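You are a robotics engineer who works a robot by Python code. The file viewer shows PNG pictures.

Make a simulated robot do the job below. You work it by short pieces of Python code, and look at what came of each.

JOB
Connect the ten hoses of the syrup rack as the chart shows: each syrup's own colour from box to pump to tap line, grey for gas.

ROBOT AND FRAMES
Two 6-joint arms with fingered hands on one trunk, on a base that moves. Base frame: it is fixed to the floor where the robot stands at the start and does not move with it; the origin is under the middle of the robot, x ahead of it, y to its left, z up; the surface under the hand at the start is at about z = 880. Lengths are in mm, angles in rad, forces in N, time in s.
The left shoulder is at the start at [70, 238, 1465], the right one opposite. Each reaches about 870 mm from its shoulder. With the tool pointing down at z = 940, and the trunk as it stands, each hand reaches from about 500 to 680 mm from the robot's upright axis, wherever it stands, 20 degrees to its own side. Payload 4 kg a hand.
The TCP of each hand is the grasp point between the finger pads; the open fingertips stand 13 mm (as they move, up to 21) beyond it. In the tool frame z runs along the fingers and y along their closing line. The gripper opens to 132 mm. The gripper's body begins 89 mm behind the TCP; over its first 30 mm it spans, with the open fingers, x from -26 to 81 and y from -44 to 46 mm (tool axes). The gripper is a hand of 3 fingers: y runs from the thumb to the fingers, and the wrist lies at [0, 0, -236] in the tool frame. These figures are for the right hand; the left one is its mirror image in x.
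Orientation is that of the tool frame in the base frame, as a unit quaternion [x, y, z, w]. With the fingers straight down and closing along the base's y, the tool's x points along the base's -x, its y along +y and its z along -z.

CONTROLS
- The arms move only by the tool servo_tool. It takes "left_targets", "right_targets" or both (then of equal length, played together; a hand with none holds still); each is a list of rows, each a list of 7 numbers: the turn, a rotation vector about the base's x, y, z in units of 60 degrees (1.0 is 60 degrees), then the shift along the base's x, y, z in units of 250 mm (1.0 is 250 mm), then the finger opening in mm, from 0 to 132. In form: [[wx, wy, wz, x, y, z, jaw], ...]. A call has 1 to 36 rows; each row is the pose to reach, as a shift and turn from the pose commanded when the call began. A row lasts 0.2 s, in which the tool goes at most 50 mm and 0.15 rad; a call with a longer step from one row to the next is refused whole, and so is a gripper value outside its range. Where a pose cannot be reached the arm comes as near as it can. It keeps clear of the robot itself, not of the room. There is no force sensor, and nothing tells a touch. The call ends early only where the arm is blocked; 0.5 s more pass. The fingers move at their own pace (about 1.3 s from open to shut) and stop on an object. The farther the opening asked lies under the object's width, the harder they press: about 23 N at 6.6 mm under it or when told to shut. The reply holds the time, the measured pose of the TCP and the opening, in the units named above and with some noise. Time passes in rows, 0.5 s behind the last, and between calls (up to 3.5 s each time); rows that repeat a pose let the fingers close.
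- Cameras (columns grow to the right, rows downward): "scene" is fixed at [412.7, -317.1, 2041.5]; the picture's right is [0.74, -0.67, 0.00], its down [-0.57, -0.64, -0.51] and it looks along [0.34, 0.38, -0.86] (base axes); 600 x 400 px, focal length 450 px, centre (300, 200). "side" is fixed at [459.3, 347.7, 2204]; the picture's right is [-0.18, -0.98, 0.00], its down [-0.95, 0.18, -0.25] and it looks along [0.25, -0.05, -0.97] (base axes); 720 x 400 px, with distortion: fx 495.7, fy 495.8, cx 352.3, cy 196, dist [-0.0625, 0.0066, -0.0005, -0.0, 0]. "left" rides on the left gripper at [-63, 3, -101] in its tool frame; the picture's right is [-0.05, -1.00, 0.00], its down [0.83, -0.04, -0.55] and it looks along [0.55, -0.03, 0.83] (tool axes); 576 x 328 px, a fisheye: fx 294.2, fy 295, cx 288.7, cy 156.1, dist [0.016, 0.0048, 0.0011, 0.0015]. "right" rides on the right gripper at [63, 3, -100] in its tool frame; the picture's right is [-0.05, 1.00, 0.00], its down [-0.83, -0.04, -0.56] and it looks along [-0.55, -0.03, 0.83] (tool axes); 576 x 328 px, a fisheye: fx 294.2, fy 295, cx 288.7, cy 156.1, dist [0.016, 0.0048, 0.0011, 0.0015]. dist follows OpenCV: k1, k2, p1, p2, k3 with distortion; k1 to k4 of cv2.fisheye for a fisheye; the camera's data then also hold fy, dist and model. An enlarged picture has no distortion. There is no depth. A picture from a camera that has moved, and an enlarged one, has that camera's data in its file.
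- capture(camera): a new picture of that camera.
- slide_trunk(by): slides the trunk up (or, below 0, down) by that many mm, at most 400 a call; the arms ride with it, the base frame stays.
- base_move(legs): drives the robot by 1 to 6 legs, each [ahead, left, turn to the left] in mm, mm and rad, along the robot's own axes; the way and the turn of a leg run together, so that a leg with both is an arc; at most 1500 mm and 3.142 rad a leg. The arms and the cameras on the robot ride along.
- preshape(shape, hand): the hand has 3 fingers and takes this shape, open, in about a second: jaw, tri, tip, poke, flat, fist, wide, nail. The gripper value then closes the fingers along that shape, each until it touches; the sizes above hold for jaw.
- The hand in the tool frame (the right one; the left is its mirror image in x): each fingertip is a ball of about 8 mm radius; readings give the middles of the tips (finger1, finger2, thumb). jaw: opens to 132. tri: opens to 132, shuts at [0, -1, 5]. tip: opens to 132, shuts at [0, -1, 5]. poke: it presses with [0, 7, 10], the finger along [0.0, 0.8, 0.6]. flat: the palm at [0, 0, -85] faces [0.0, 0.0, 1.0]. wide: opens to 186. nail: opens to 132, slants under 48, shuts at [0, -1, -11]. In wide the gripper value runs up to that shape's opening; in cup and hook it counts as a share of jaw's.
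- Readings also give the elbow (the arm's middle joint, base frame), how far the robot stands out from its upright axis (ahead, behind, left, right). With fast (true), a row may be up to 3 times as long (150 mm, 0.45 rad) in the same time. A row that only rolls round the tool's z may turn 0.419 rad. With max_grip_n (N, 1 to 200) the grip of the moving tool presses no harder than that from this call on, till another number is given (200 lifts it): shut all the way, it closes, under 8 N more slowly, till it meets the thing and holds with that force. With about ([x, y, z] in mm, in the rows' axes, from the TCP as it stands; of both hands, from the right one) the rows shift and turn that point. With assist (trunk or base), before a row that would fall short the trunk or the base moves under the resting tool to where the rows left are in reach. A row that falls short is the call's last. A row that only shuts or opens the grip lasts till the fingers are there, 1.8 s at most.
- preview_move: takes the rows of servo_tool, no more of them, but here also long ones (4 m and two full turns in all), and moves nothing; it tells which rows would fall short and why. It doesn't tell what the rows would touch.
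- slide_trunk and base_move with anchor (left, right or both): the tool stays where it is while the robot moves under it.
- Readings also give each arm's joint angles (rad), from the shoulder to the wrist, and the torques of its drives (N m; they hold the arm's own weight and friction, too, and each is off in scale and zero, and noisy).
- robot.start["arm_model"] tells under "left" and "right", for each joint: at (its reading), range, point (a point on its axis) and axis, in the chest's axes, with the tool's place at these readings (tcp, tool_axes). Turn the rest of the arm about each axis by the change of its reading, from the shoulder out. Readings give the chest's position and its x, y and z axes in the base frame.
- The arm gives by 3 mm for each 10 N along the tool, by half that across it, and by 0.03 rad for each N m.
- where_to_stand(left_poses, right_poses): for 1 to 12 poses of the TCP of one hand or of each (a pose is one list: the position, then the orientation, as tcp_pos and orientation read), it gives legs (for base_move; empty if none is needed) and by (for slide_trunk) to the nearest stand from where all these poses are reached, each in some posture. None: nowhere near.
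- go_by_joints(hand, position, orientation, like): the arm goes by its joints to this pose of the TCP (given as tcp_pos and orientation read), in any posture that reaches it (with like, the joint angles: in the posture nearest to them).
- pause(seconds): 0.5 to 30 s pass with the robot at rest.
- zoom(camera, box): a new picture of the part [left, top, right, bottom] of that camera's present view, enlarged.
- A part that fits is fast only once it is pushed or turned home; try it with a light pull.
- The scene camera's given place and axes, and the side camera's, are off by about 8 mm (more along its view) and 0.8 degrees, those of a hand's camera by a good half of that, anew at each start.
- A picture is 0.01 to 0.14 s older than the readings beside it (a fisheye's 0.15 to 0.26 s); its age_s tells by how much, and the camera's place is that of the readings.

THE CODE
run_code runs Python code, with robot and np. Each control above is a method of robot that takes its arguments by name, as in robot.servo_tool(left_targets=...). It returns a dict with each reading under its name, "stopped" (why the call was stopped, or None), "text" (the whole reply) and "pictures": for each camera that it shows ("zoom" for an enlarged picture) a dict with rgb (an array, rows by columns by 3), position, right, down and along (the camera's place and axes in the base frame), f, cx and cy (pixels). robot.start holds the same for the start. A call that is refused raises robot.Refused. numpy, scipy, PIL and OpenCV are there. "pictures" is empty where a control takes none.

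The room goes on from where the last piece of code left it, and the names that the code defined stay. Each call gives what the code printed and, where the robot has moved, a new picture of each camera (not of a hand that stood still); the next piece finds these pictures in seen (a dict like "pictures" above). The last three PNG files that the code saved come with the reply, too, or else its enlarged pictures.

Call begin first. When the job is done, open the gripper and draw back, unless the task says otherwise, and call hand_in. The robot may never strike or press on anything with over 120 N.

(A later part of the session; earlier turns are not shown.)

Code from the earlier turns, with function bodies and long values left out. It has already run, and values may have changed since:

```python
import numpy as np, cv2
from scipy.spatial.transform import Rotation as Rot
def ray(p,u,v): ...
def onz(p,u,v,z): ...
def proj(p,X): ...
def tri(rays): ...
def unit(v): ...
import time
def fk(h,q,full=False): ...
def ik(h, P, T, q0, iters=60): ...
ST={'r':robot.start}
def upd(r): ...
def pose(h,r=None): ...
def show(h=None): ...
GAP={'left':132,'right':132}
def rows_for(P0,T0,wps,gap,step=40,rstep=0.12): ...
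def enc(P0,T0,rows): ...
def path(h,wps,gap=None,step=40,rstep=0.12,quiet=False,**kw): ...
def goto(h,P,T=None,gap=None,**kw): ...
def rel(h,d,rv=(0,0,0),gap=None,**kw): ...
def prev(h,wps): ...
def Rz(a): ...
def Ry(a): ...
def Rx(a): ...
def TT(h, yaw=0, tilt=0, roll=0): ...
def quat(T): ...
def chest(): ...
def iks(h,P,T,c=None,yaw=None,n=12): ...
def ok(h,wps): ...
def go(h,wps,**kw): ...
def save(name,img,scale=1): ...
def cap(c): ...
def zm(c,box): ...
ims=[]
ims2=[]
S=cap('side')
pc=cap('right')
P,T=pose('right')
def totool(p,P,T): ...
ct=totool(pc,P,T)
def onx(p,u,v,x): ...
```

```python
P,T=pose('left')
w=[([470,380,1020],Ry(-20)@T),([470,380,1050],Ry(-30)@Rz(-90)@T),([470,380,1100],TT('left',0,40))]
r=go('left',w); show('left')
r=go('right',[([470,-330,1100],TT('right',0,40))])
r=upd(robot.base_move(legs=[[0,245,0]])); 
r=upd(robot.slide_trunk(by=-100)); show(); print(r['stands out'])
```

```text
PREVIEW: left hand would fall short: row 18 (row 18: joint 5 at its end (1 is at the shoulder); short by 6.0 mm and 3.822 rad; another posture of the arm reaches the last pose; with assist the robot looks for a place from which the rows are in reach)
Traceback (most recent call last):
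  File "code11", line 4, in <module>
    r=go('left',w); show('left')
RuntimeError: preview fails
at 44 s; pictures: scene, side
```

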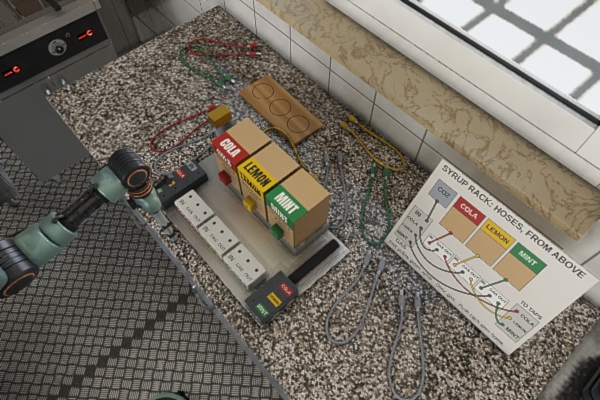

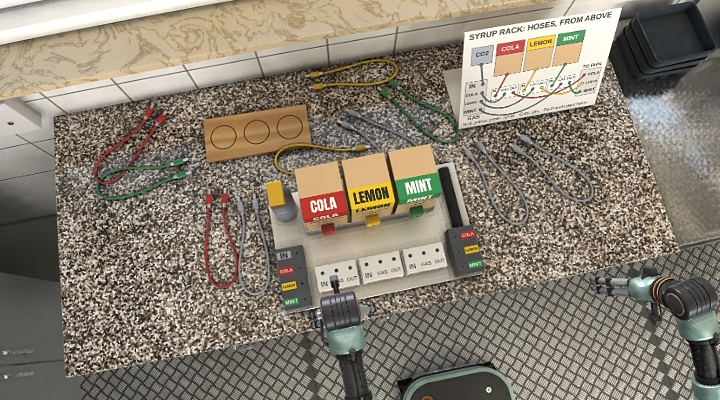

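```python
lib5=r'''
def enc(P0,T0,rows):
    out=[];last=np.zeros(3)
    for P,T,g in rows:
        rv=Rot.from_matrix(T@T0.T).as_rotvec(); n=np.linalg.norm(rv)
        if n>1e-6:
            r2=rv*(1-2*np.pi/n)
            if np.linalg.norm(r2-last)<np.linalg.norm(rv-last): rv=r2
        last=rv
        out.append(list(map(float,np.r_[rv/(np.pi/3),(P-P0)/250,g])))
    return out
def totool(p,P,T):
    q=dict(p); q['position']=T.T@(p['position']-P)
    for k in ('right','down','along'): q[k]=T.T@p[k]
    return q
def onx(p,u,v,x):
    o,d=ray(p,u,v); return o+d*(x-o[0])/d[0]
'''
open('lib5.py','w').write(lib5); exec(lib5)
P,T=pose('left')
w=[([480,380,1020],Ry(-20)@T),([490,380,1050],Ry(-30)@Rz(-90)@T)]
r=go('left',w)
r=go('left',[([500,380,1100],TT('left',0,40))]); show('left')
r=go('right',[([500,-330,1100],TT('right',0,40))])
r=upd(robot.base_move(legs=[[0,245,0]])); 
r=upd(robot.slide_trunk(by=-100)); show(); print(r['stands out'])
```

```text
left P [ 498.2  381.2 1100.3] x [0.769, -0.004, 0.64] z [0.64, -0.008, -0.769] gap 132.1 q [-0.26, 0.94, 0.0, 2.13, 0.58, -1.03, -1.06]
base [-1.2, 0.7, 0.001] chest [2.0, 0.3, 1462.9] t 52.3 stopped None
left P [ 499.4  616.3 1000.8] x [0.765, -0.004, 0.645] z [0.645, -0.008, -0.765] gap 132.1 q [-0.26, 0.93, 0.0, 2.13, 0.57, -1.03, -1.05]
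right P [ 499.6  -93.3 1000.4] x [-0.766, 0.003, -0.643] z [0.643, -0.003, -0.766] gap 131.9 q [-0.18, 0.6, 0.0, 2.19, 0.39, -1.25, -1.21]
base [1.3, 237.6, 0.002] chest [2.8, 238.1, 1364.6] t 57.6 stopped None
[524.0, 235.0, 575.0, 493.0]
at 58 s; pictures: scene, right, left, side
```

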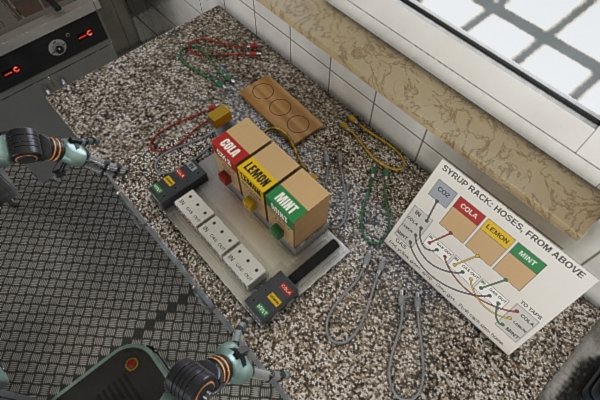

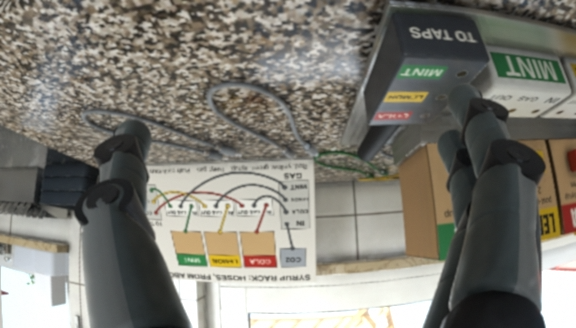

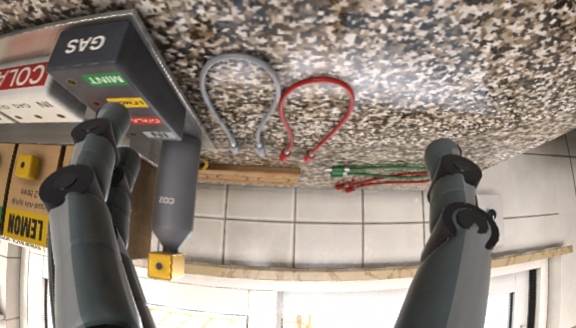

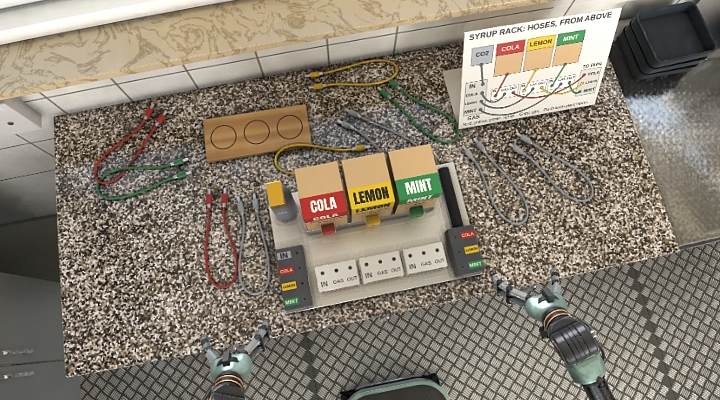

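```python
r=go('left',[([540,560,1040],TT('left',0,20)),([570,380,1030],TT('left',0,5))]); show('left')
pl=cap('left')
def zat(c,X,w=96,p=None):
    p=p or cap(c); u,v=proj(p,X); H,W=p['rgb'].shape[:2]; hh=w*H/W
    u=np.clip(u,w/2,W-w/2); v=np.clip(v,hh/2,H-hh/2)
    return zm(c,[u-w/2,v-hh/2,u+w/2,v+hh/2])
z1=zat('left',[605,363,930],200,pl); z2=zat('left',[700,363,960],96,pl)
for z in (z1,z2): print({k:(np.round(v,4).tolist()) for k,v in z.items() if k!='rgb'},z['rgb'].shape)
print({k:(np.round(v,4).tolist()) for k,v in pl.items() if k not in('rgb','model')})
```

```text
PREVIEW: left hand would fall short: row 4, 5, 6 (row 4: joint 5 at its end (1 is at the shoulder); short by 20.0 mm and 0.035 rad; no clear posture reaches the last pose from here; it does with the base -71.0 mm ahead and -71.0 to the left; it does with the tool turned by [-0.192, -0.192, -0.017] rad about the base axes; with assist the robot looks for a place from which the rows are in reach)
Traceback (most recent call last):
  File "code13", line 2, in <module>
    r=go('left',[([540,560,1040],TT('left',0,20)),([570,380,1030],TT('left',0,5))]); show('left')
RuntimeError: preview fails
at 58 s; pictures: scene, side
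```

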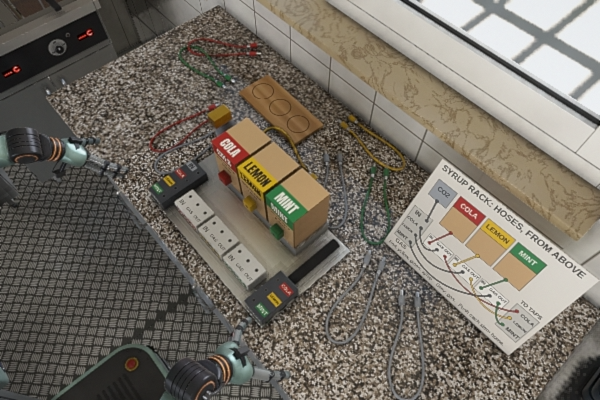

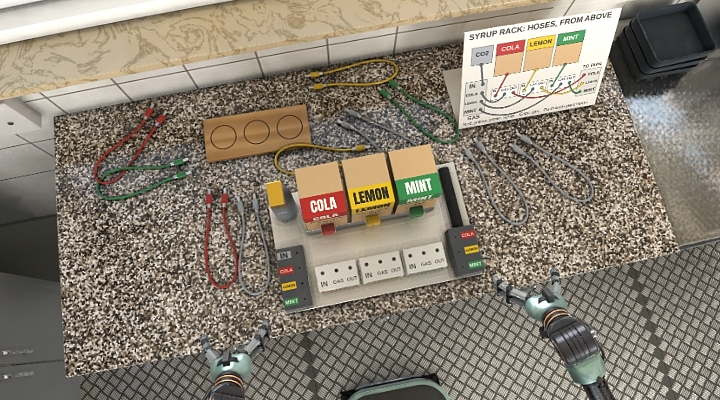

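```python
r=upd(robot.slide_trunk(by=120))
r=go('left',[([540,560,1040],TT('left',0,20)),([580,400,1020],TT('left',0,10))]); show('left')
pl=cap('left')
lib6=r'''
def zat(c,X,w=96,p=None):
    p=p or cap(c); u,v=proj(p,X); H,W=p['rgb'].shape[:2]; hh=w*H/W
    u=np.clip(u,w/2,W-w/2); v=np.clip(v,hh/2,H-hh/2)
    return zm(c,[u-w/2,v-hh/2,u+w/2,v+hh/2])
'''
open('lib6.py','w').write(lib6); exec(lib6)
z1=zat('left',[605,363,930],200,pl); z2=zat('left',[700,363,960],96,pl)
for z in (z1,z2): print({k:(np.round(v,4).tolist()) for k,v in z.items() if k!='rgb'},z['rgb'].shape)
print({k:(np.round(v,4).tolist()) for k,v in pl.items() if k not in('rgb','model')})
```

```text
left P [ 578.2  400.3 1018.6] x [0.985, 0.0, 0.171] z [0.171, 0.0, -0.985] gap 132.1 q [0.4, -0.18, 0.0, 1.41, -0.18, -1.64, -1.54]
base [1.2, 237.6, 0.002] chest [3.9, 236.1, 1482.4] t 62.5 stopped None
{'position': [500.5, 396.5, 1104.5], 'right': [-0.0525, 0.9986, -0.0097], 'down': [0.7235, 0.0448, 0.6889], 'along': [0.6884, 0.0291, -0.7248], 'f': 738.8, 'cx': 452.3, 'cy': 482.2, 'age_s': 0.208} (576, 576, 3)
{'position': [500.5, 396.5, 1104.5], 'right': [-0.0525, 0.9986, -0.0097], 'down': [0.7235, 0.0448, 0.6889], 'along': [0.6884, 0.0291, -0.7248], 'f': 1657.1, 'cx': 592.1, 'cy': -18.0, 'age_s': 0.208} (576, 576, 3)
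{'position': [500.5, 396.5, 1104.5], 'right': [-0.0525, 0.9986, -0.0097], 'down': [0.7235, 0.0448, 0.6889], 'along': [0.6884, 0.0291, -0.7248], 'f': 294.2, 'cx': 288.7, 'cy': 156.1, 'fy': 295.0, 'dist': [0.016, 0.0048, 0.0011, 0.0015], 'age_s': 0.208}
at 62 s; pictures: scene, right, left, side, 087_zoom.png, 088_zoom.png
```

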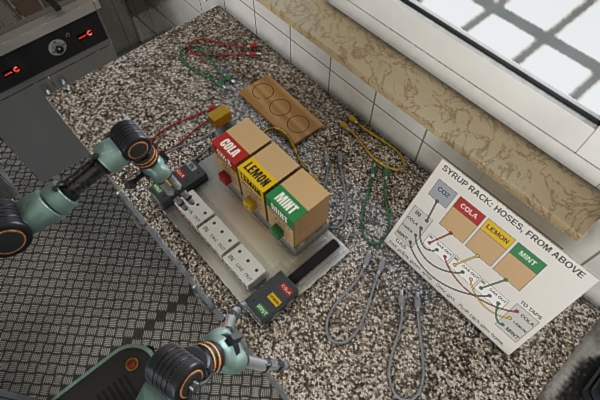

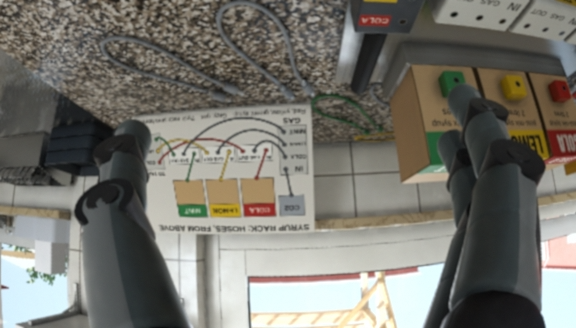

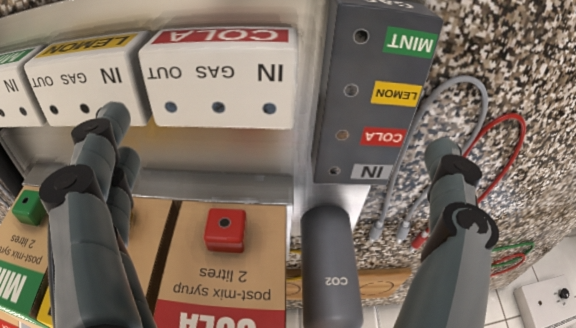

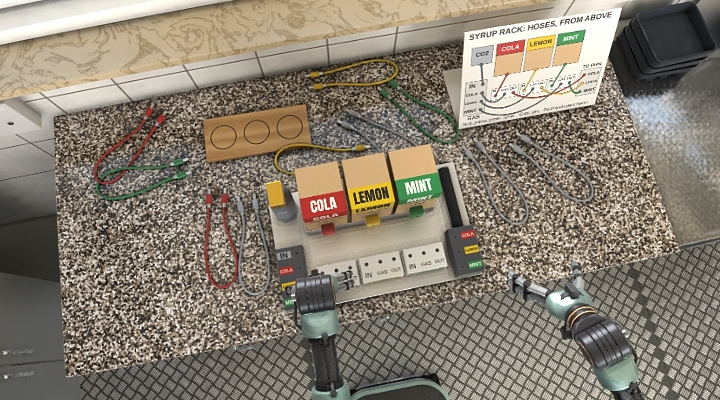

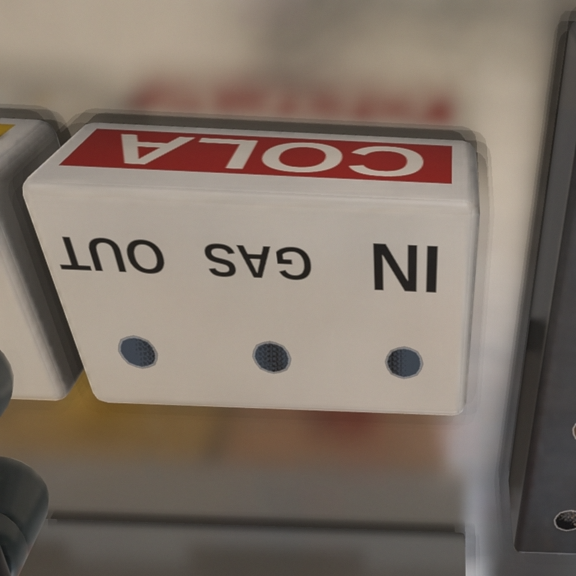

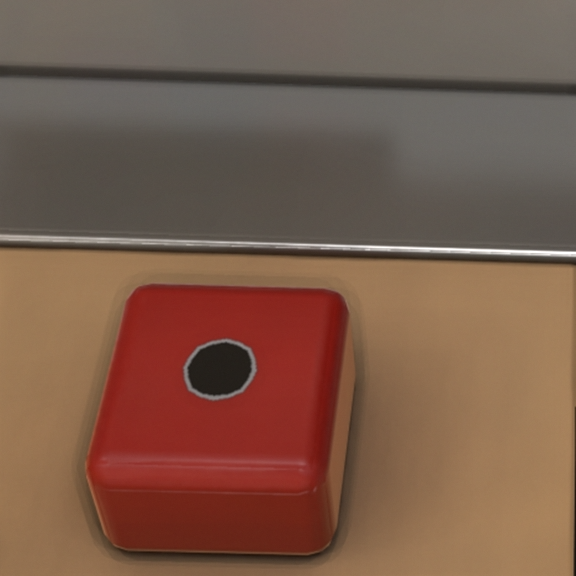

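```python
lib7=r'''
def projN(p,X):
    X=np.asarray(X,float)-p['position']
    c=np.stack([X@p['right'],X@p['down'],X@p['along']],-1)
    fy=p.get('fy',p['f']); m=p.get('model',None)
    if m=='fisheye':
        r=np.hypot(c[...,0],c[...,1]); t=np.arctan2(r,c[...,2]); k=p['dist']
        s=t*(1+k[0]*t**2+k[1]*t**4+k[2]*t**6+k[3]*t**8)/np.maximum(r,1e-9); x,y=c[...,0]*s,c[...,1]*s
    else:
        x,y=c[...,0]/c[...,2],c[...,1]/c[...,2]
        if m=='radial':
            k=p['dist']; r2=x*x+y*y; s=1+k[0]*r2+k[1]*r2*r2; x,y=x*s,y*s
    return np.stack([p['f']*x+p['cx'],fy*y+p['cy']],-1)
def rectify(p,X0,e1,e2,half=15,res=10,half2=None):
    half2=half2 or half
    a=(np.arange(int(2*half*res))+.5)/res-half; b=(np.arange(int(2*half2*res))+.5)/res-half2
    X=np.array(X0,float)+a[None,:,None]*np.array(e1,float)+b[:,None,None]*np.array(e2,float)
    uv=(projN(p,X)-0.5).astype(np.float32)
    return cv2.remap(np.ascontiguousarray(p['rgb']),uv[...,0],uv[...,1],cv2.INTER_CUBIC,borderMode=cv2.BORDER_REPLICATE)
def findring(img,res,radii=(4.2,4.45,4.7,4.95,5.2)):
    g=cv2.GaussianBlur(img.astype(np.float32),(0,0),1.2)
    gx=cv2.Sobel(g,cv2.CV_32F,1,0)/8; gy=cv2.Sobel(g,cv2.CV_32F,0,1)/8
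    xx=(gx*gx).sum(2); yy=(gy*gy).sum(2); xy=(gx*gy).sum(2); m=xx+yy+6
    c2=(xx-yy)/m; s2=2*xy/m
    best=(-1,)
    for r in radii:
        n=int(r*res+6); y,x=np.mgrid[-n:n+1,-n:n+1]; d=np.hypot(x,y); w=np.exp(-(d-r*res)**2/(2*1.3**2)); w/=w.sum(); th=np.arctan2(y,x)
        sc=cv2.filter2D(c2,-1,(w*np.cos(2*th)).astype(np.float32),borderType=cv2.BORDER_CONSTANT)+cv2.filter2D(s2,-1,(w*np.sin(2*th)).astype(np.float32),borderType=cv2.BORDER_CONSTANT)
        j,i=np.unravel_index(sc.argmax(),sc.shape)
        if sc[j,i]>best[0]:
            y0,x0=np.mgrid[0:sc.shape[0],0:sc.shape[1]]; ww=np.maximum(sc-0.85*sc[j,i],0)*(np.hypot(x0-i,y0-j)<8)
            best=(float(sc[j,i]),(ww*x0).sum()/ww.sum()+.5,(ww*y0).sum()/ww.sum()+.5,r)
    return best
HORIZ=('co2','boxC','boxL','boxM')
def planeax(name):
    return (np.array([0,-1.,0]),np.array([0,0,-1.])) if name in HORIZ else (np.array([0,-1.,0]),np.array([-1.,0,0]))
def ringat(p,name,X0,half=16,res=8):
    e1,e2=planeax(name); im=rectify(p,X0,e1,e2,half,res); s,x,y,r=findring(im,res)
    X=np.array(X0)+e1*(x/res-half)+e2*(y/res-half)
    im=im.copy(); cv2.circle(im,(int(x*16-8),int(y*16-8)),int((r+1.2)*res*16),(0,255,0),1,cv2.LINE_AA,4)
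    cv2.putText(im,'%s %.2f'%(name,s),(3,22),0,0.8,(255,0,255),2)
    return X,s,r,im
def montage(ims,cols,name='m.png',scale=1):
    h=max(i.shape[0] for i in ims); w=max(i.shape[1] for i in ims); rows=(len(ims)+cols-1)//cols
    M=np.zeros((rows*h,cols*w,3),np.uint8)
    for k,i in enumerate(ims): M[k//cols*h:k//cols*h+i.shape[0],k%cols*w:k%cols*w+i.shape[1]]=i
    save(name,M,scale)
'''
open('lib7.py','w').write(lib7); exec(lib7)
for n,uv in dict(cI=(269,109),cG=(219,108),cO=(170,107),lI=(113,109),lG=(83,108),lO=(54,109),gM=(361,36),gL=(350,90),gC=(342,135),gI=(334,171)).items(): print(n,onz(pl,*uv,930))
print(onx(pl,225,222,700),onx(pl,22,202,700))
pr=cap('right')
for uv in [(456,14),(478,19),(503,26),(394,19)]: print(onz(pr,*uv,930))
for uv in [(449,82),(521,87)]: print(onx(pr,*uv,700))
zz=cap('side'); 
X,s,r,im=ringat(z1,'cG',onz(pl,219,108,930)); print(X,s,r)
X,s,r,im2=ringat(z2,'boxC',onx(pl,225,222,700)); print(X,s,r)
montage([im,im2],2)
```

```text
cI [620.7 387.  930. ]
cG [621.3 350.4 930. ]
cO [621.2 312.  930. ]
lI [623.  260.2 930. ]
lG [621.6 229.  930. ]
lO [621.8 193.5 930. ]
gM [561.  442.9 930. ]
gL [601.  442.4 930. ]
gC [641.3 443.5 930. ]
gI [681.5 443.6 930. ]
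[700.  354.2 974.7] [700.  130.8 980.7]
[613.   95.6 930. ]
[616.6 128.8 930. ]
[622.3 172.1 930. ]
[629.6  22.8 930. ]
[700.  113.2 970.5]
[700.  244.6 972.4]
[621.1 350.2 930. ] 0.9298011064529419 4.7
[700.  354.1 975.6] 0.9472295641899109 4.95
at 62 s; pictures: m.png
```

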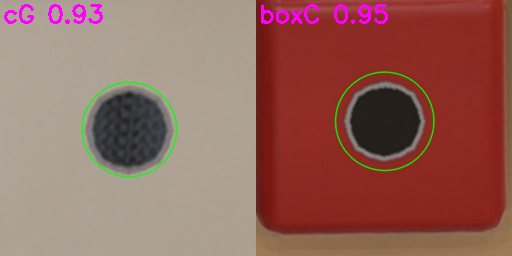

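```python
PORT={}
for k,y in zip('clm',(356,240,124)):
    for n,d in zip('IGO',(36,0,-36)): PORT[k+n]=np.array([617.,y+d,935])
for n,x in zip(('gM','gL','gC','gI'),(561,601,641,681)): PORT[n]=np.array([x-2.,448,932])
for n,x in zip(('tM','tL','tC'),(555,590,625)): PORT[n]=np.array([x,25.,932])
for n,y in zip(('boxC','boxL','boxM'),(356,240,124)): PORT[n]=np.array([700.,y,973])
PORT['co2']=np.array([750.,455,1080])
VIEWS=[]
def collect(h):
    robot.pause(seconds=0.6)
    p=cap(h); zs={}
    for n,X in PORT.items():
        u,v=proj(p,X); d=np.linalg.norm(X-p['position'])
        if 25<u<550 and 15<v<315 and d<380 and (X-p['position'])@p['along']>0.55*d:
            zs[n]=zat(h,X,110,p)
    VIEWS.append(dict(h=h,p=p,zs=zs,r={k:v for k,v in ST['r'].items() if k!='pictures'}))
    return p
t0=time.time()
L=[([580,400,1020],0,10,0),([570,420,1000],-45,15,0),([580,440,1000],30,20,0),([590,430,1040],0,45,0),([590,330,1000],-35,35,0),([590,300,1000],-20,20,40),([590,260,1000],-45,30,-30),([620,450,1080],0,50,0),([600,480,1070],-20,50,-50),([590,420,1020],-10,35,70)]
ims=[]
for P,yaw,tilt,roll in L:
    try: go('left',[(P,TT('left',yaw,tilt,roll))])
    except RuntimeError as e: print('skip',P); continue
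    ims.append(collect('left')['rgb'])
print(time.time()-t0,len(VIEWS))
montage(ims,3,scale=0.7)
```

```text
PREVIEW: left hand would fall short: row 7 (row 7: the arm would meet the robot's body; short by 4.0 mm and 0.227 rad; no clear posture reaches the last pose from here; it does with the base -71.0 mm ahead and -71.0 to the left; it does with the tool turned by [-0.052, -0.244, -0.07] rad about the base axes; with assist the robot looks for a place from which the rows are in reach)
skip [580, 440, 1000]
PREVIEW: left hand would fall short: row 4 (row 4: the arm would meet the robot's body; short by 11.0 mm and 0.07 rad; no clear posture reaches the last pose from here; it does with the base -100.0 mm ahead and 0.0 to the left; it does with the tool turned by [-0.157, -0.209, 0.0] rad about the base axes; with assist the robot looks for a place from which the rows are in reach)
skip [590, 330, 1000]
PREVIEW: left hand would fall short: row 1, 2, 3, 4, 5, 6 (row 1: the arm would meet the robot's body; short by 8.0 mm and 0.07 rad; the last pose is in reach with the trunk moved by -700.0 mm; with assist the robot looks for a place from which the rows are in reach)
skip [590, 300, 1000]
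PREVIEW: left hand would fall short: row 1, 2, 3 (row 1: the arm would meet the robot's body; short by 46.0 mm and 0.14 rad; no clear posture reaches the last pose from here; it does with the base -71.0 mm ahead and -71.0 to the left; it does with the tool turned by [-0.227, 0.052, -0.122] rad about the base axes; with assist the robot looks for a place from which the rows are in reach)
skip [590, 260, 1000]
143.3713607788086 6
at 78 s; pictures: scene, left, side, m.png
```

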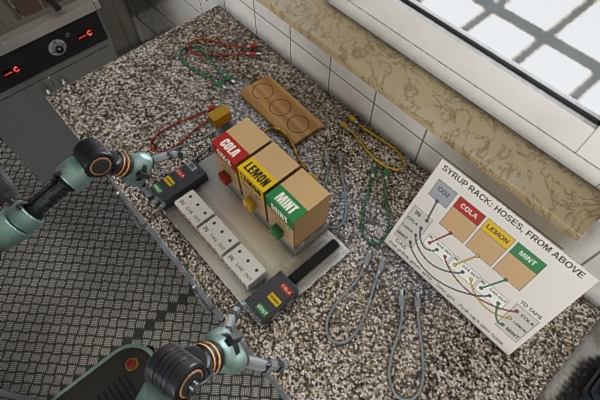

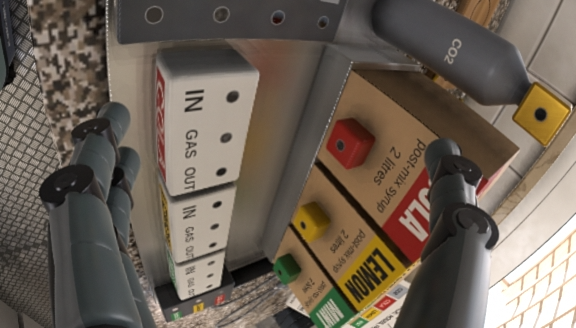

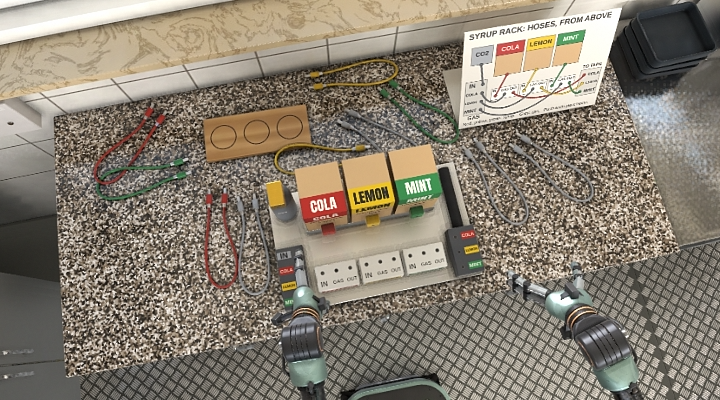

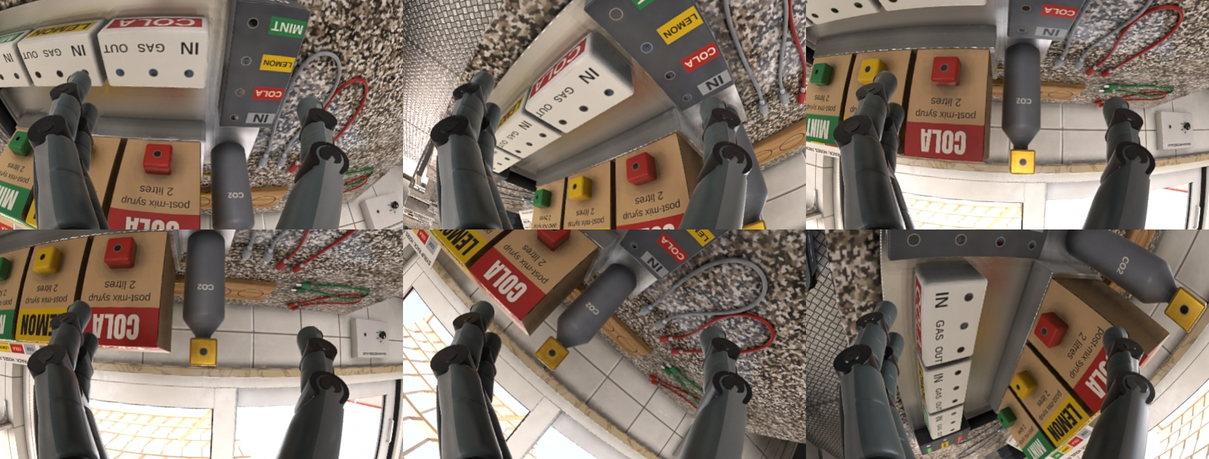

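```python
go('left',[([520,560,1080],TT('left',0,35))])
t0=time.time()
L=[([580,40,1020],0,10,0),([560,60,1000],45,15,0),([580,-20,1000],-20,20,0),([590,50,1040],0,45,0),([590,60,1020],10,35,-70),([580,20,1000],15,15,70),([590,80,1010],40,40,0)]
ims=[]
for P,yaw,tilt,roll in L:
    try: go('right',[(P,TT('right',yaw,tilt,roll))])
    except RuntimeError as e: print('skip',P); continue
    ims.append(collect('right')['rgb'])
print(time.time()-t0,len(VIEWS))
montage(ims,3,scale=0.7)
print(tri([ray(VIEWS[5]['p'],540,115),ray(VIEWS[2]['p'],(1022-806)/.7,161/.7),ray(VIEWS[4]['p'],(552-403)/.7,(353-230)/.7)]))
```

```text
174.20734524726868 13
(array([ 774.5,  458. , 1081.2]), [3.65, 1.11, 3.57])
at 103 s; pictures: scene, right, left, side, m.png
```

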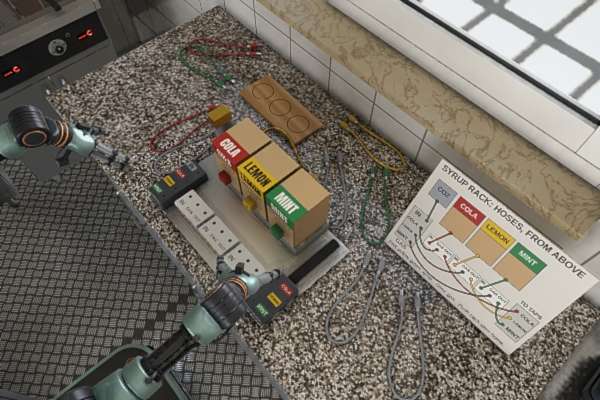

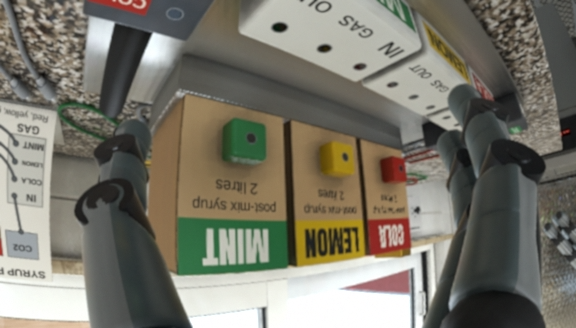

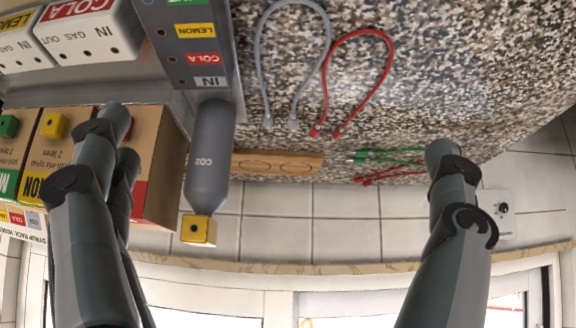

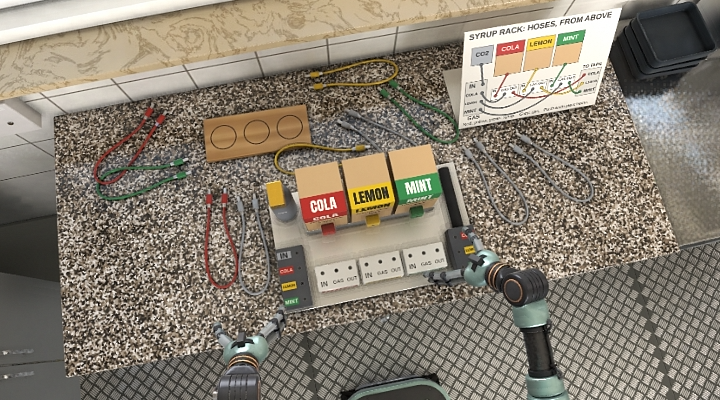

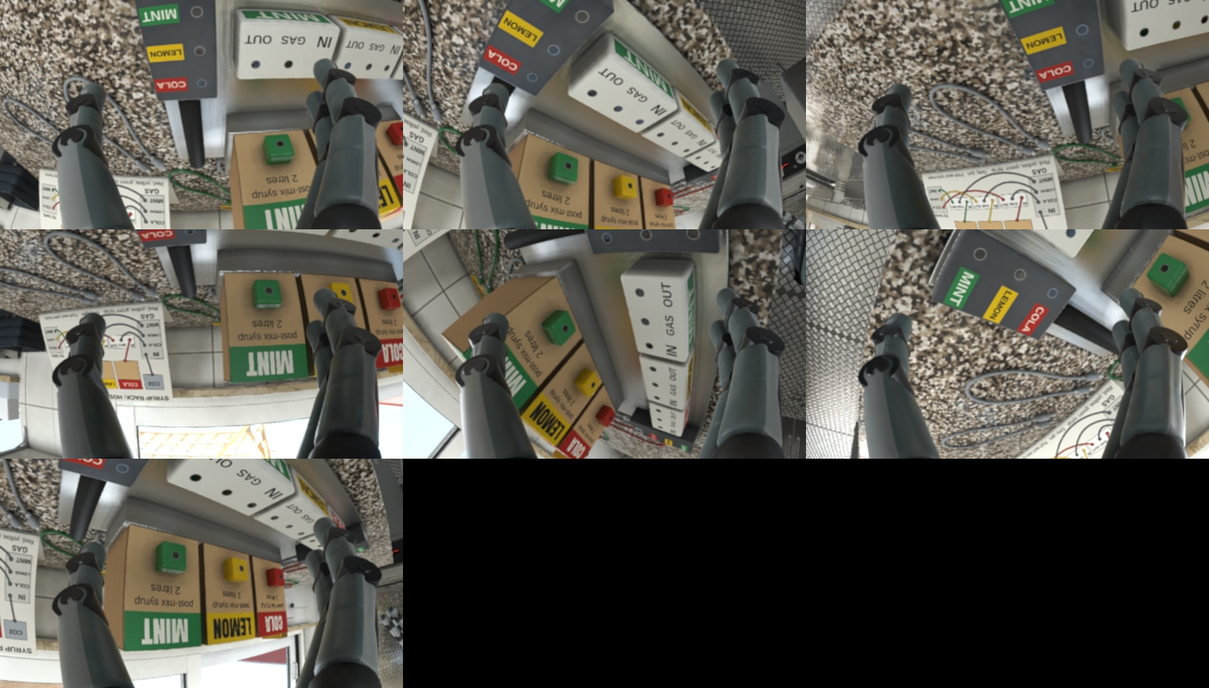

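```python
from scipy.optimize import least_squares
lib8=r'''
def corr(p,d):
    # d: shift (mm) and turn (rad) in the nominal camera axes
    R=np.array([p['right'],p['down'],p['along']]).T
    U,_,V=np.linalg.svd(R); R=U@V
    q=dict(p); q['position']=np.array(p['position'])+R@d[:3]
    R2=R@Rot.from_rotvec(d[3:6]).as_matrix()
    q['right'],q['down'],q['along']=R2.T
    return q
'''
open('lib8.py','w').write(lib8); exec(lib8)
CAL={'left':np.zeros(6),'right':np.zeros(6)}
PORT['co2']=np.array([772.,456,1081])
for n,uv in zip(('tM','tL','tC'),((197,14),(199,50),(202,83))):
    PORT[n]=onz(VIEWS[6]['p'],uv[0]/.7,uv[1]/.7,932)
def detect(half,thr):
    obs=[];ims=[]
    for vi,V in enumerate(VIEWS):
        for n,z in V['zs'].items():
            zc=corr(z,CAL[V['h']])
            X,s,r,im=ringat(zc,n,PORT[n],half)
            if s>thr: obs.append((vi,n,proj(zc,X),s,r))
            ims.append(cv2.resize(im,(96,96),interpolation=cv2.INTER_AREA))
    return obs,ims
def solve(obs,fs=1.0):
    names=sorted(set(o[1] for o in obs))
    x0=np.r_[CAL['left'],CAL['right'],np.concatenate([PORT[n] for n in names])]
    def res(x):
        out=[]
        for vi,n,uv,s,r in obs:
            V=VIEWS[vi]; z=corr(V['zs'][n],x[:6] if V['h']=='left' else x[6:12]); X=x[12+3*names.index(n):][:3]
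            out+=list((proj(z,X)-uv)/z['f']*((X-z['position'])@z['along']))
        return np.r_[out,x[:3]/50,x[6:9]/50,(x[12:]-x0[12:])/200]
    s=least_squares(res,x0,loss='cauchy',f_scale=fs,x_scale=np.r_[[1,1,1,.005,.005,.005]*2,np.ones(len(x0)-12)])
    CAL['left'],CAL['right']=s.x[:6],s.x[6:12]
    for i,n in enumerate(names): PORT[n]=s.x[12+3*i:][:3]
    e=np.linalg.norm(s.fun[:2*len(obs)].reshape(-1,2),axis=1)
    print(len(obs),'median',np.median(e).round(3),'90%',np.percentile(e,90).round(2),{k:np.round(v,4).tolist() for k,v in CAL.items()})
    return e
obs,ims=detect(19,0.6); e=solve(obs,3)
obs,ims=detect(14,0.6); e=solve(obs,1)
obs,ims=detect(9,0.6); e=solve(obs,0.4)
for n in PORT: print(n,PORT[n],[round(float(x),1) for x,o in zip(e,obs) if o[1]==n],np.mean([o[4] for o in obs if o[1]==n]).round(2))
montage(ims,13)
```

```text
94 median 0.444 90% 0.91 {'left': [2.3547, -1.0958, -1.4144, 0.0056, 0.0063, 0.005], 'right': [-5.2798, 4.4422, 0.9965, -0.007, 0.0099, -0.0073]}
94 median 0.427 90% 0.96 {'left': [2.5112, -1.0175, -1.3453, 0.0062, 0.0056, 0.0047], 'right': [-5.239, 4.598, 1.0022, -0.0065, 0.0097, -0.0072]}
94 median 0.322 90% 1.06 {'left': [2.5024, -0.7673, -0.9069, 0.008, 0.0058, 0.0039], 'right': [-4.8681, 4.5499, -0.3347, -0.007, 0.0079, -0.006]}
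cI [612.2 392.7 936.1] [0.1, 0.6, 0.2] 4.53
cG [612.4 357.  936.2] [0.1, 0.7, 0.2] 4.53
cO [612.7 321.1 935.7] [0.2, 0.5, 0.3, 0.3, 1.0, 0.3] 4.78
lI [613.3 277.8 935.1] [0.5, 0.4, 0.2, 0.1, 0.6, 0.7] 4.7
lG [613.8 241.8 935. ] [0.3, 0.7, 0.3, 0.1, 0.1, 0.5, 0.8] 4.66
lO [614.3 205.6 934.8] [0.3, 0.8, 0.4, 0.1, 0.2, 0.4, 0.8] 4.74
mI [614.9 162.2 934.6] [0.3, 0.9, 0.5, 0.3, 0.3, 0.9] 4.7
mG [615.3 125.7 935. ] [0.1, 0.0, 2.4, 0.2, 0.6] 4.45
mO [615.5  89.1 935.5] [0.2, 0.2, 2.2, 0.2, 0.5] 4.5
gM [557.2 448.3 930.3] [0.3, 0.2] 4.45
gL [597.2 448.6 930.2] [0.3, 0.2] 4.82
gC [636.7 448.7 931. ] [0.1, 0.5, 0.2] 4.7
gI [676.5 448.9 931.3] [0.2, 0.8, 0.3, 0.4, 0.0] 4.6
tM [560.5  31.6 930.9] [0.6, 0.2, 0.2] 4.45
tL [600.6  32.1 931.2] [0.6, 0.1, 2.2, 0.1] 4.82
tC [640.7  32.6 931.4] [0.7, 0.2, 2.4, 0.1] 4.82
boxC [702.4 357.5 970.5] [0.2, 0.8, 0.4, 1.5, 0.2] 4.6
boxL [704.3 241.9 969.8] [1.2, 0.1, 1.6, 0.1, 1.1, 0.7, 0.5, 1.6] 4.45
boxM [704.6 125.3 971.4] [0.7, 0.2, 1.5, 0.2, 0.2, 0.6] 4.45
co2 [ 767.8  461.9 1080.3] [0.0, 0.7, 0.3, 0.3] 5.01
at 103 s; pictures: m.png
```

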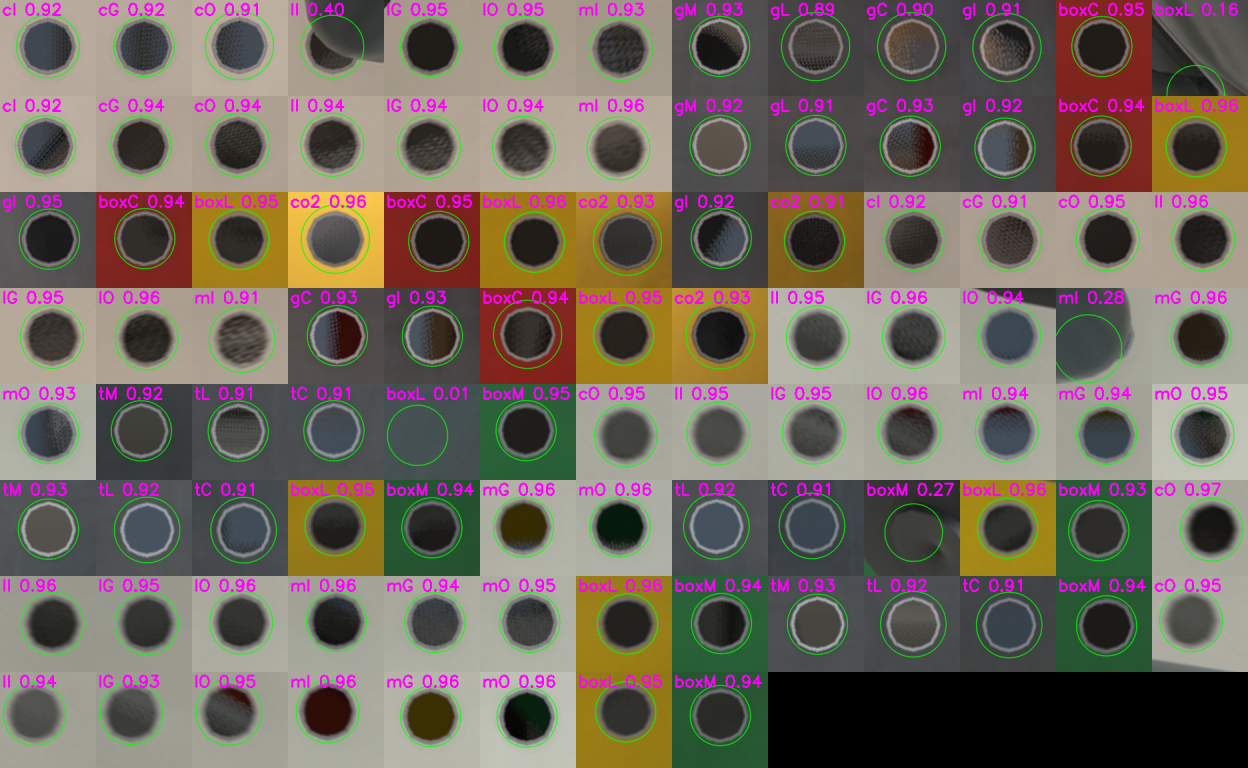

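```python
lib9=r'''
def B():
    x,y,a=ST['r']['robot x, y, heading']; return np.array([x,y,0.]),Rz(np.degrees(a))
def parkpose(h):
    b,R=B(); s=1 if h=='left' else -1; zc=ST['r']['chest position'][2]
    return b+R@np.array([400,s*330,0])+[0,0,zc-380],R@TT(h,0,25)
def park(h): return go(h,[parkpose(h)])
def drive(x,y,a=0,**kw):
    b,R=B(); h0=ST['r']['robot x, y, heading'][2]; d=R.T@(np.array([x,y,0])-b); da=np.radians(a)-h0
    legs=[[float(d[0]),float(d[1]),0.]]
    if abs(da)>0.02: legs.append([0.,0.,float(da)])
    r=upd(robot.base_move(legs=legs,**kw)); print('base',r['robot x, y, heading'],r['stopped']); return r
def trunk(z,**kw):
    d=z-ST['r']['chest position'][2]
    if abs(d)>5: return upd(robot.slide_trunk(by=float(d),**kw))
def capc(h): 
    p=cap(h); return corr(p,CAL[h]) if h in CAL else p
def zc(h,X,w=96,p=None):
    z=zat(h,X,w,p or capc(h)); return corr(z,CAL[h]) if h in CAL else z
def tiny(): save('t.png',np.zeros((8,8,3)))
'''
open('lib9.py','w').write(lib9); exec(lib9)
go('right',[([520,0,1060],TT('right',10,30)),parkpose('right')])
drive(150,300)
go('left',[([700,590,1040],TT('left',0,15)),([790,572,950],TT('left',0,5))]); show('left')
pl=capc('left'); zA=zc('left',[815,565,888],170,pl); save('a.png',zA['rgb'])
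```

```text
base [147.9, 300.9, 0.001] None
left P [788.4 573.3 950.1] x [0.996, -0.004, 0.09] z [0.09, -0.004, -0.996] gap 132.0 q [0.77, 0.06, 0.0, 0.62, 0.06, -1.3, -1.63]
base [147.8, 300.8, 0.001] chest [150.6, 298.4, 1482.5] t 109.2 stopped None
at 109 s; pictures: scene, right, left, side, a.png
```

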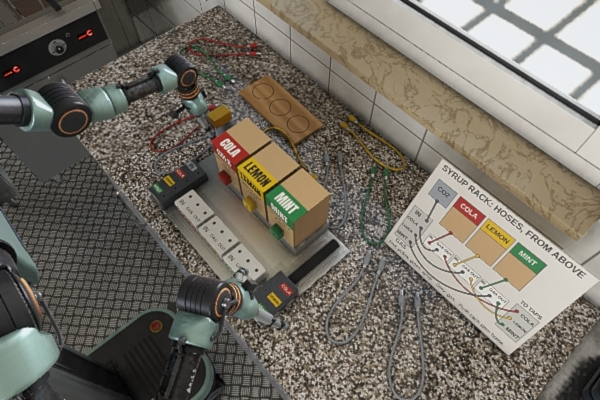

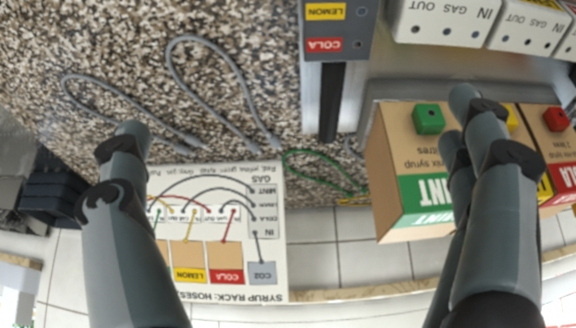

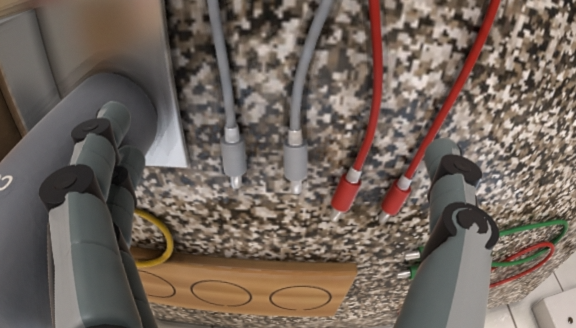

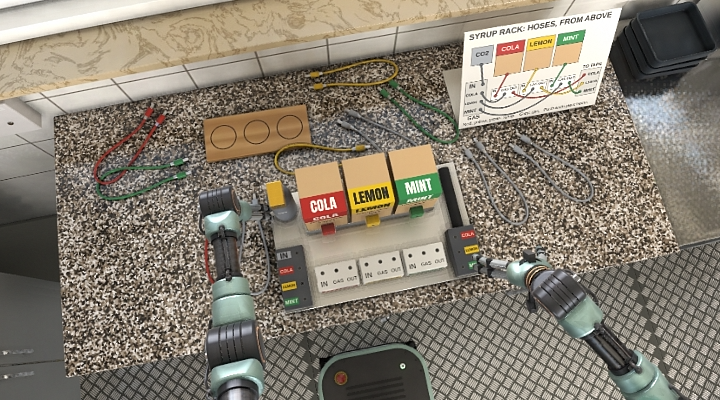

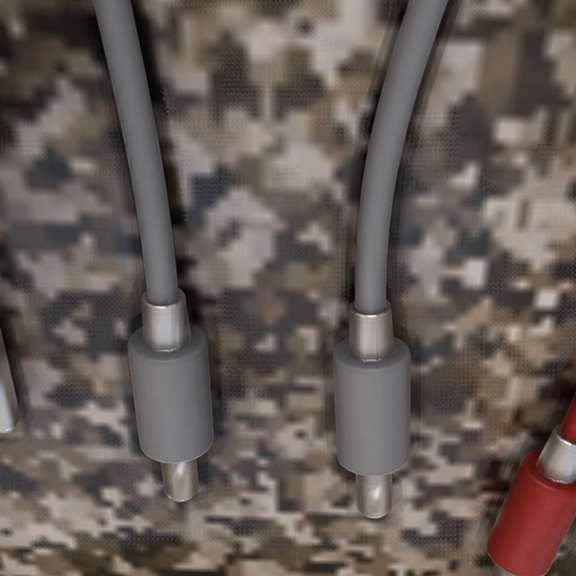

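```python
go('left',[([788,585,960],TT('left',0,5))],gap=60)
go('left',[([800,590,950],TT('left',0,-20))]); show('left')
pl2=capc('left'); zB=zc('left',[815,565,888],170,pl2)
# counter height by matching the granite between the two views
best=[]
for z in np.arange(874,886,0.5):
    a=rectify(zA,[800,568,z],[0,-1,0],[-1,0,0],12,4,30).astype(float).mean(2); b=rectify(zB,[800,568,z],[0,-1,0],[-1,0,0],12,4,30).astype(float).mean(2)
    best.append((round(np.corrcoef(a.ravel(),b.ravel())[0,1],3),z))
print(sorted(best)[-4:])
def grid(im,half,half2,res,stepmm=10):
    im=im.copy()
    for k in np.arange(-200,201,stepmm):
        x=int((k+half)*res); y=int((k+half2)*res)
        if 0<=x<im.shape[1]: cv2.line(im,(x,0),(x,8),(0,255,0),1); cv2.putText(im,str(k),(x-8,20),0,0.35,(0,255,0),1)
        if 0<=y<im.shape[0]: cv2.line(im,(0,y),(8,y),(0,255,0),1); cv2.putText(im,str(k),(10,y+4),0,0.35,(0,255,0),1)
    return im
montage([grid(rectify(z,[815,565,888],[0,-1,0],[-1,0,0],40,8),40,40,8) for z in (zA,zB)],2)
```

```text
PREVIEW: left hand would fall short: row 1, 2, 3 (row 1: the arm is stretched; short by 3.0 mm and 0.07 rad; no clear posture reaches the last pose from here; it does with the base 200.0 mm ahead and 0.0 to the left; with assist the robot looks for a place from which the rows are in reach)
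Traceback (most recent call last):
  File "code20", line 3, in <module>
    go('left',[([800,590,950],TT('left',0,-20))]); show('left')
    ~~^^^^^^^^^^^^^^^^^^^^^^^^^^^^^^^^^^^^^^^^^^^
RuntimeError: preview fails
at 111 s; pictures: scene, left, side
```

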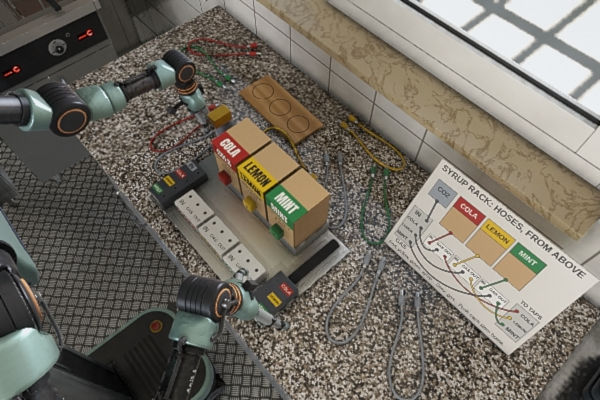

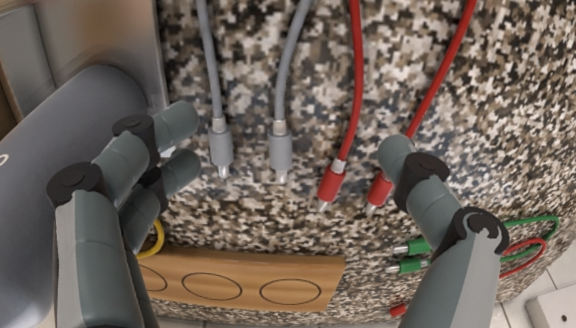

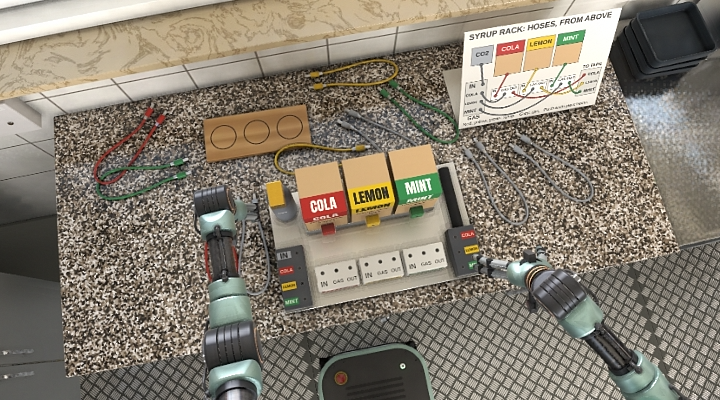

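```python
trunk(1380,anchor='both'); show()
go('left',[([835,600,935],TT('left',0,-3))]); show('left')
pl2=capc('left'); zB=zc('left',[815,565,888],190,pl2)
best=[]
for z in np.arange(872,888,0.5):
    a=rectify(zA,[810,568,z],[0,-1,0],[-1,0,0],10,4,25).astype(float).mean(2); b=rectify(zB,[810,568,z],[0,-1,0],[-1,0,0],10,4,25).astype(float).mean(2)
    best.append((round(np.corrcoef(a.ravel(),b.ravel())[0,1],3),z))
print(sorted(best)[-4:])
def grid(im,half,half2,res,stepmm=10):
    im=im.copy()
    for k in np.arange(-400,401,stepmm):
        x=int((k+half)*res); y=int((k+half2)*res)
        if 0<=x<im.shape[1]: cv2.line(im,(x,0),(x,8),(0,255,0),1); cv2.putText(im,str(k),(x-8,20),0,0.35,(0,255,0),1)
        if 0<=y<im.shape[0]: cv2.line(im,(0,y),(8,y),(0,255,0),1); cv2.putText(im,str(k),(10,y+4),0,0.35,(0,255,0),1)
    return im
montage([grid(rectify(z,[815,565,888],[0,-1,0],[-1,0,0],40,8),40,40,8) for z in (zA,zB)],2)
```

```text
left P [789.4 584.1 959.3] x [0.996, 0.006, 0.084] z [0.084, 0.002, -0.996] gap 59.5 q [0.72, 0.09, 0.0, 0.96, 0.07, -1.59, -1.62]
right P [ 551.4  -31.  1102.8] x [-0.904, 0.002, -0.427] z [0.427, -0.002, -0.904] gap 131.9 q [-0.33, 1.4, 0.0, 2.47, 0.85, -1.22, -0.61]
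base [147.8, 300.8, 0.001] chest [151.1, 299.6, 1414.8] t 112.7 stopped None
PREVIEW: left hand would fall short: row 1 (row 1: the arm is stretched; short by 24.0 mm and 0.052 rad; the last pose is in reach with the trunk moved by -150.0 mm; with assist the robot looks for a place from which the rows are in reach)
Traceback (most recent call last):
  File "code21", line 3, in <module>
    go('left',[([835,600,935],TT('left',0,-3))]); show('left')
    ~~^^^^^^^^^^^^^^^^^^^^^^^^^^^^^^^^^^^^^^^^^^
RuntimeError: preview fails
at 113 s; pictures: scene, left, side
```

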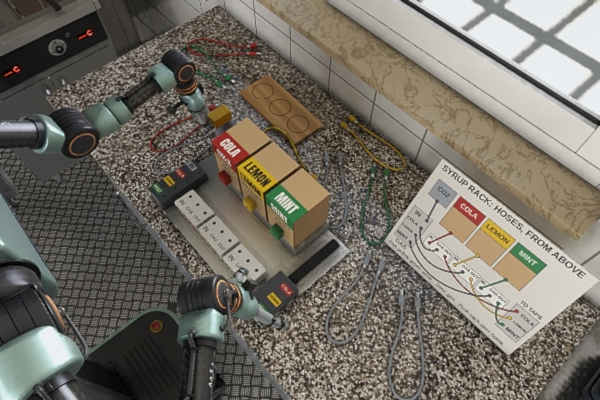

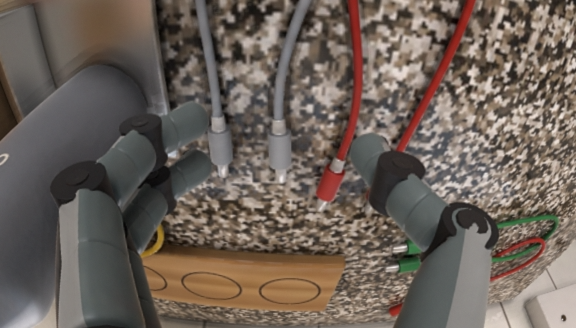

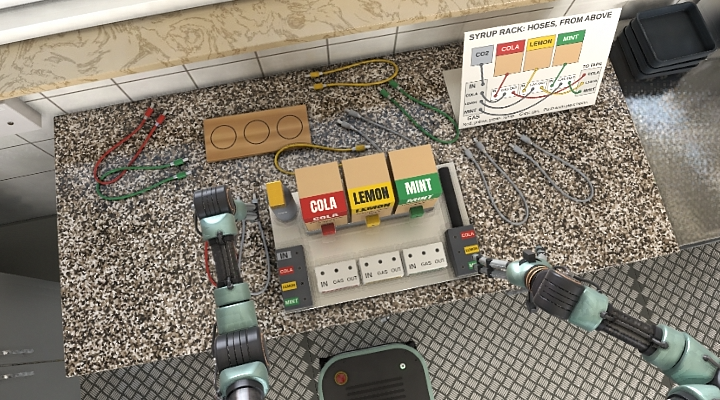

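```python
def parkpose(h):
    b,R=B(); s=1 if h=='left' else -1; zc=ST['r']['chest position'][2]
    return b+R@np.array([150,s*420,0])+[0,0,zc-720],R@TT(h,0,20)
b,R=B()
print([np.round(q,2).tolist() for q in iks('right',*parkpose('right'))])
go('right',[([520,-130,1000],TT('right',0,20)),([330,-150,900],TT('right',0,20)),parkpose('right')],gap=40); show('right')
trunk(1260,anchor='left'); show()
go('left',[([835,600,935],TT('left',0,-3))]); show('left')
pl2=capc('left'); zB=zc('left',[815,565,888],190,pl2)
best=[]
for z in np.arange(872,888,0.5):
    a=rectify(zA,[810,568,z],[0,-1,0],[-1,0,0],10,4,25).astype(float).mean(2); b=rectify(zB,[810,568,z],[0,-1,0],[-1,0,0],10,4,25).astype(float).mean(2)
    best.append((round(np.corrcoef(a.ravel(),b.ravel())[0,1],3),z))
print(sorted(best)[-4:])
def grid(im,half,half2,res,stepmm=10):
    im=im.copy()
    for k in np.arange(-400,401,stepmm):
        x=int((k+half)*res); y=int((k+half2)*res)
        if 0<=x<im.shape[1]: cv2.line(im,(x,0),(x,8),(0,255,0),1); cv2.putText(im,str(k),(x-8,20),0,0.35,(0,255,0),1)
        if 0<=y<im.shape[0]: cv2.line(im,(0,y),(8,y),(0,255,0),1); cv2.putText(im,str(k),(10,y+4),0,0.35,(0,255,0),1)
    return im
montage([grid(rectify(z,[815,565,888],[0,-1,0],[-1,0,0],40,8),40,40,8) for z in (zA,zB)],2)
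```

```text
[[-0.73, 0.45, 0.0, 1.38, 0.7, -0.33, -1.84]]
PREVIEW: right hand would fall short: row 1, 2, 3, 4, 5, 6, 7, 8, 9, 10, 11 (row 1: the arm can't take that pose from this posture; short by 44.0 mm and 0.035 rad; another posture of the arm reaches the last pose; with assist the robot looks for a place from which the rows are in reach)
Traceback (most recent call last):
  File "code22", line 7, in <module>
    go('right',[([520,-130,1000],TT('right',0,20)),([330,-150,900],TT('right',0,20)),parkpose('right')],gap=40); show('right')
    ~~^^^^^^^^^^^^^^^^^^^^^^^^^^^^^^^^^^^^^^^^^^^^^^^^^^^^^^^^^^^^^^^^^^^^^^^^^^^^^^^^^^^^^^^^^^^^^^^^^^^^^^^^^
RuntimeError: preview fails
at 113 s; pictures: scene, side
```

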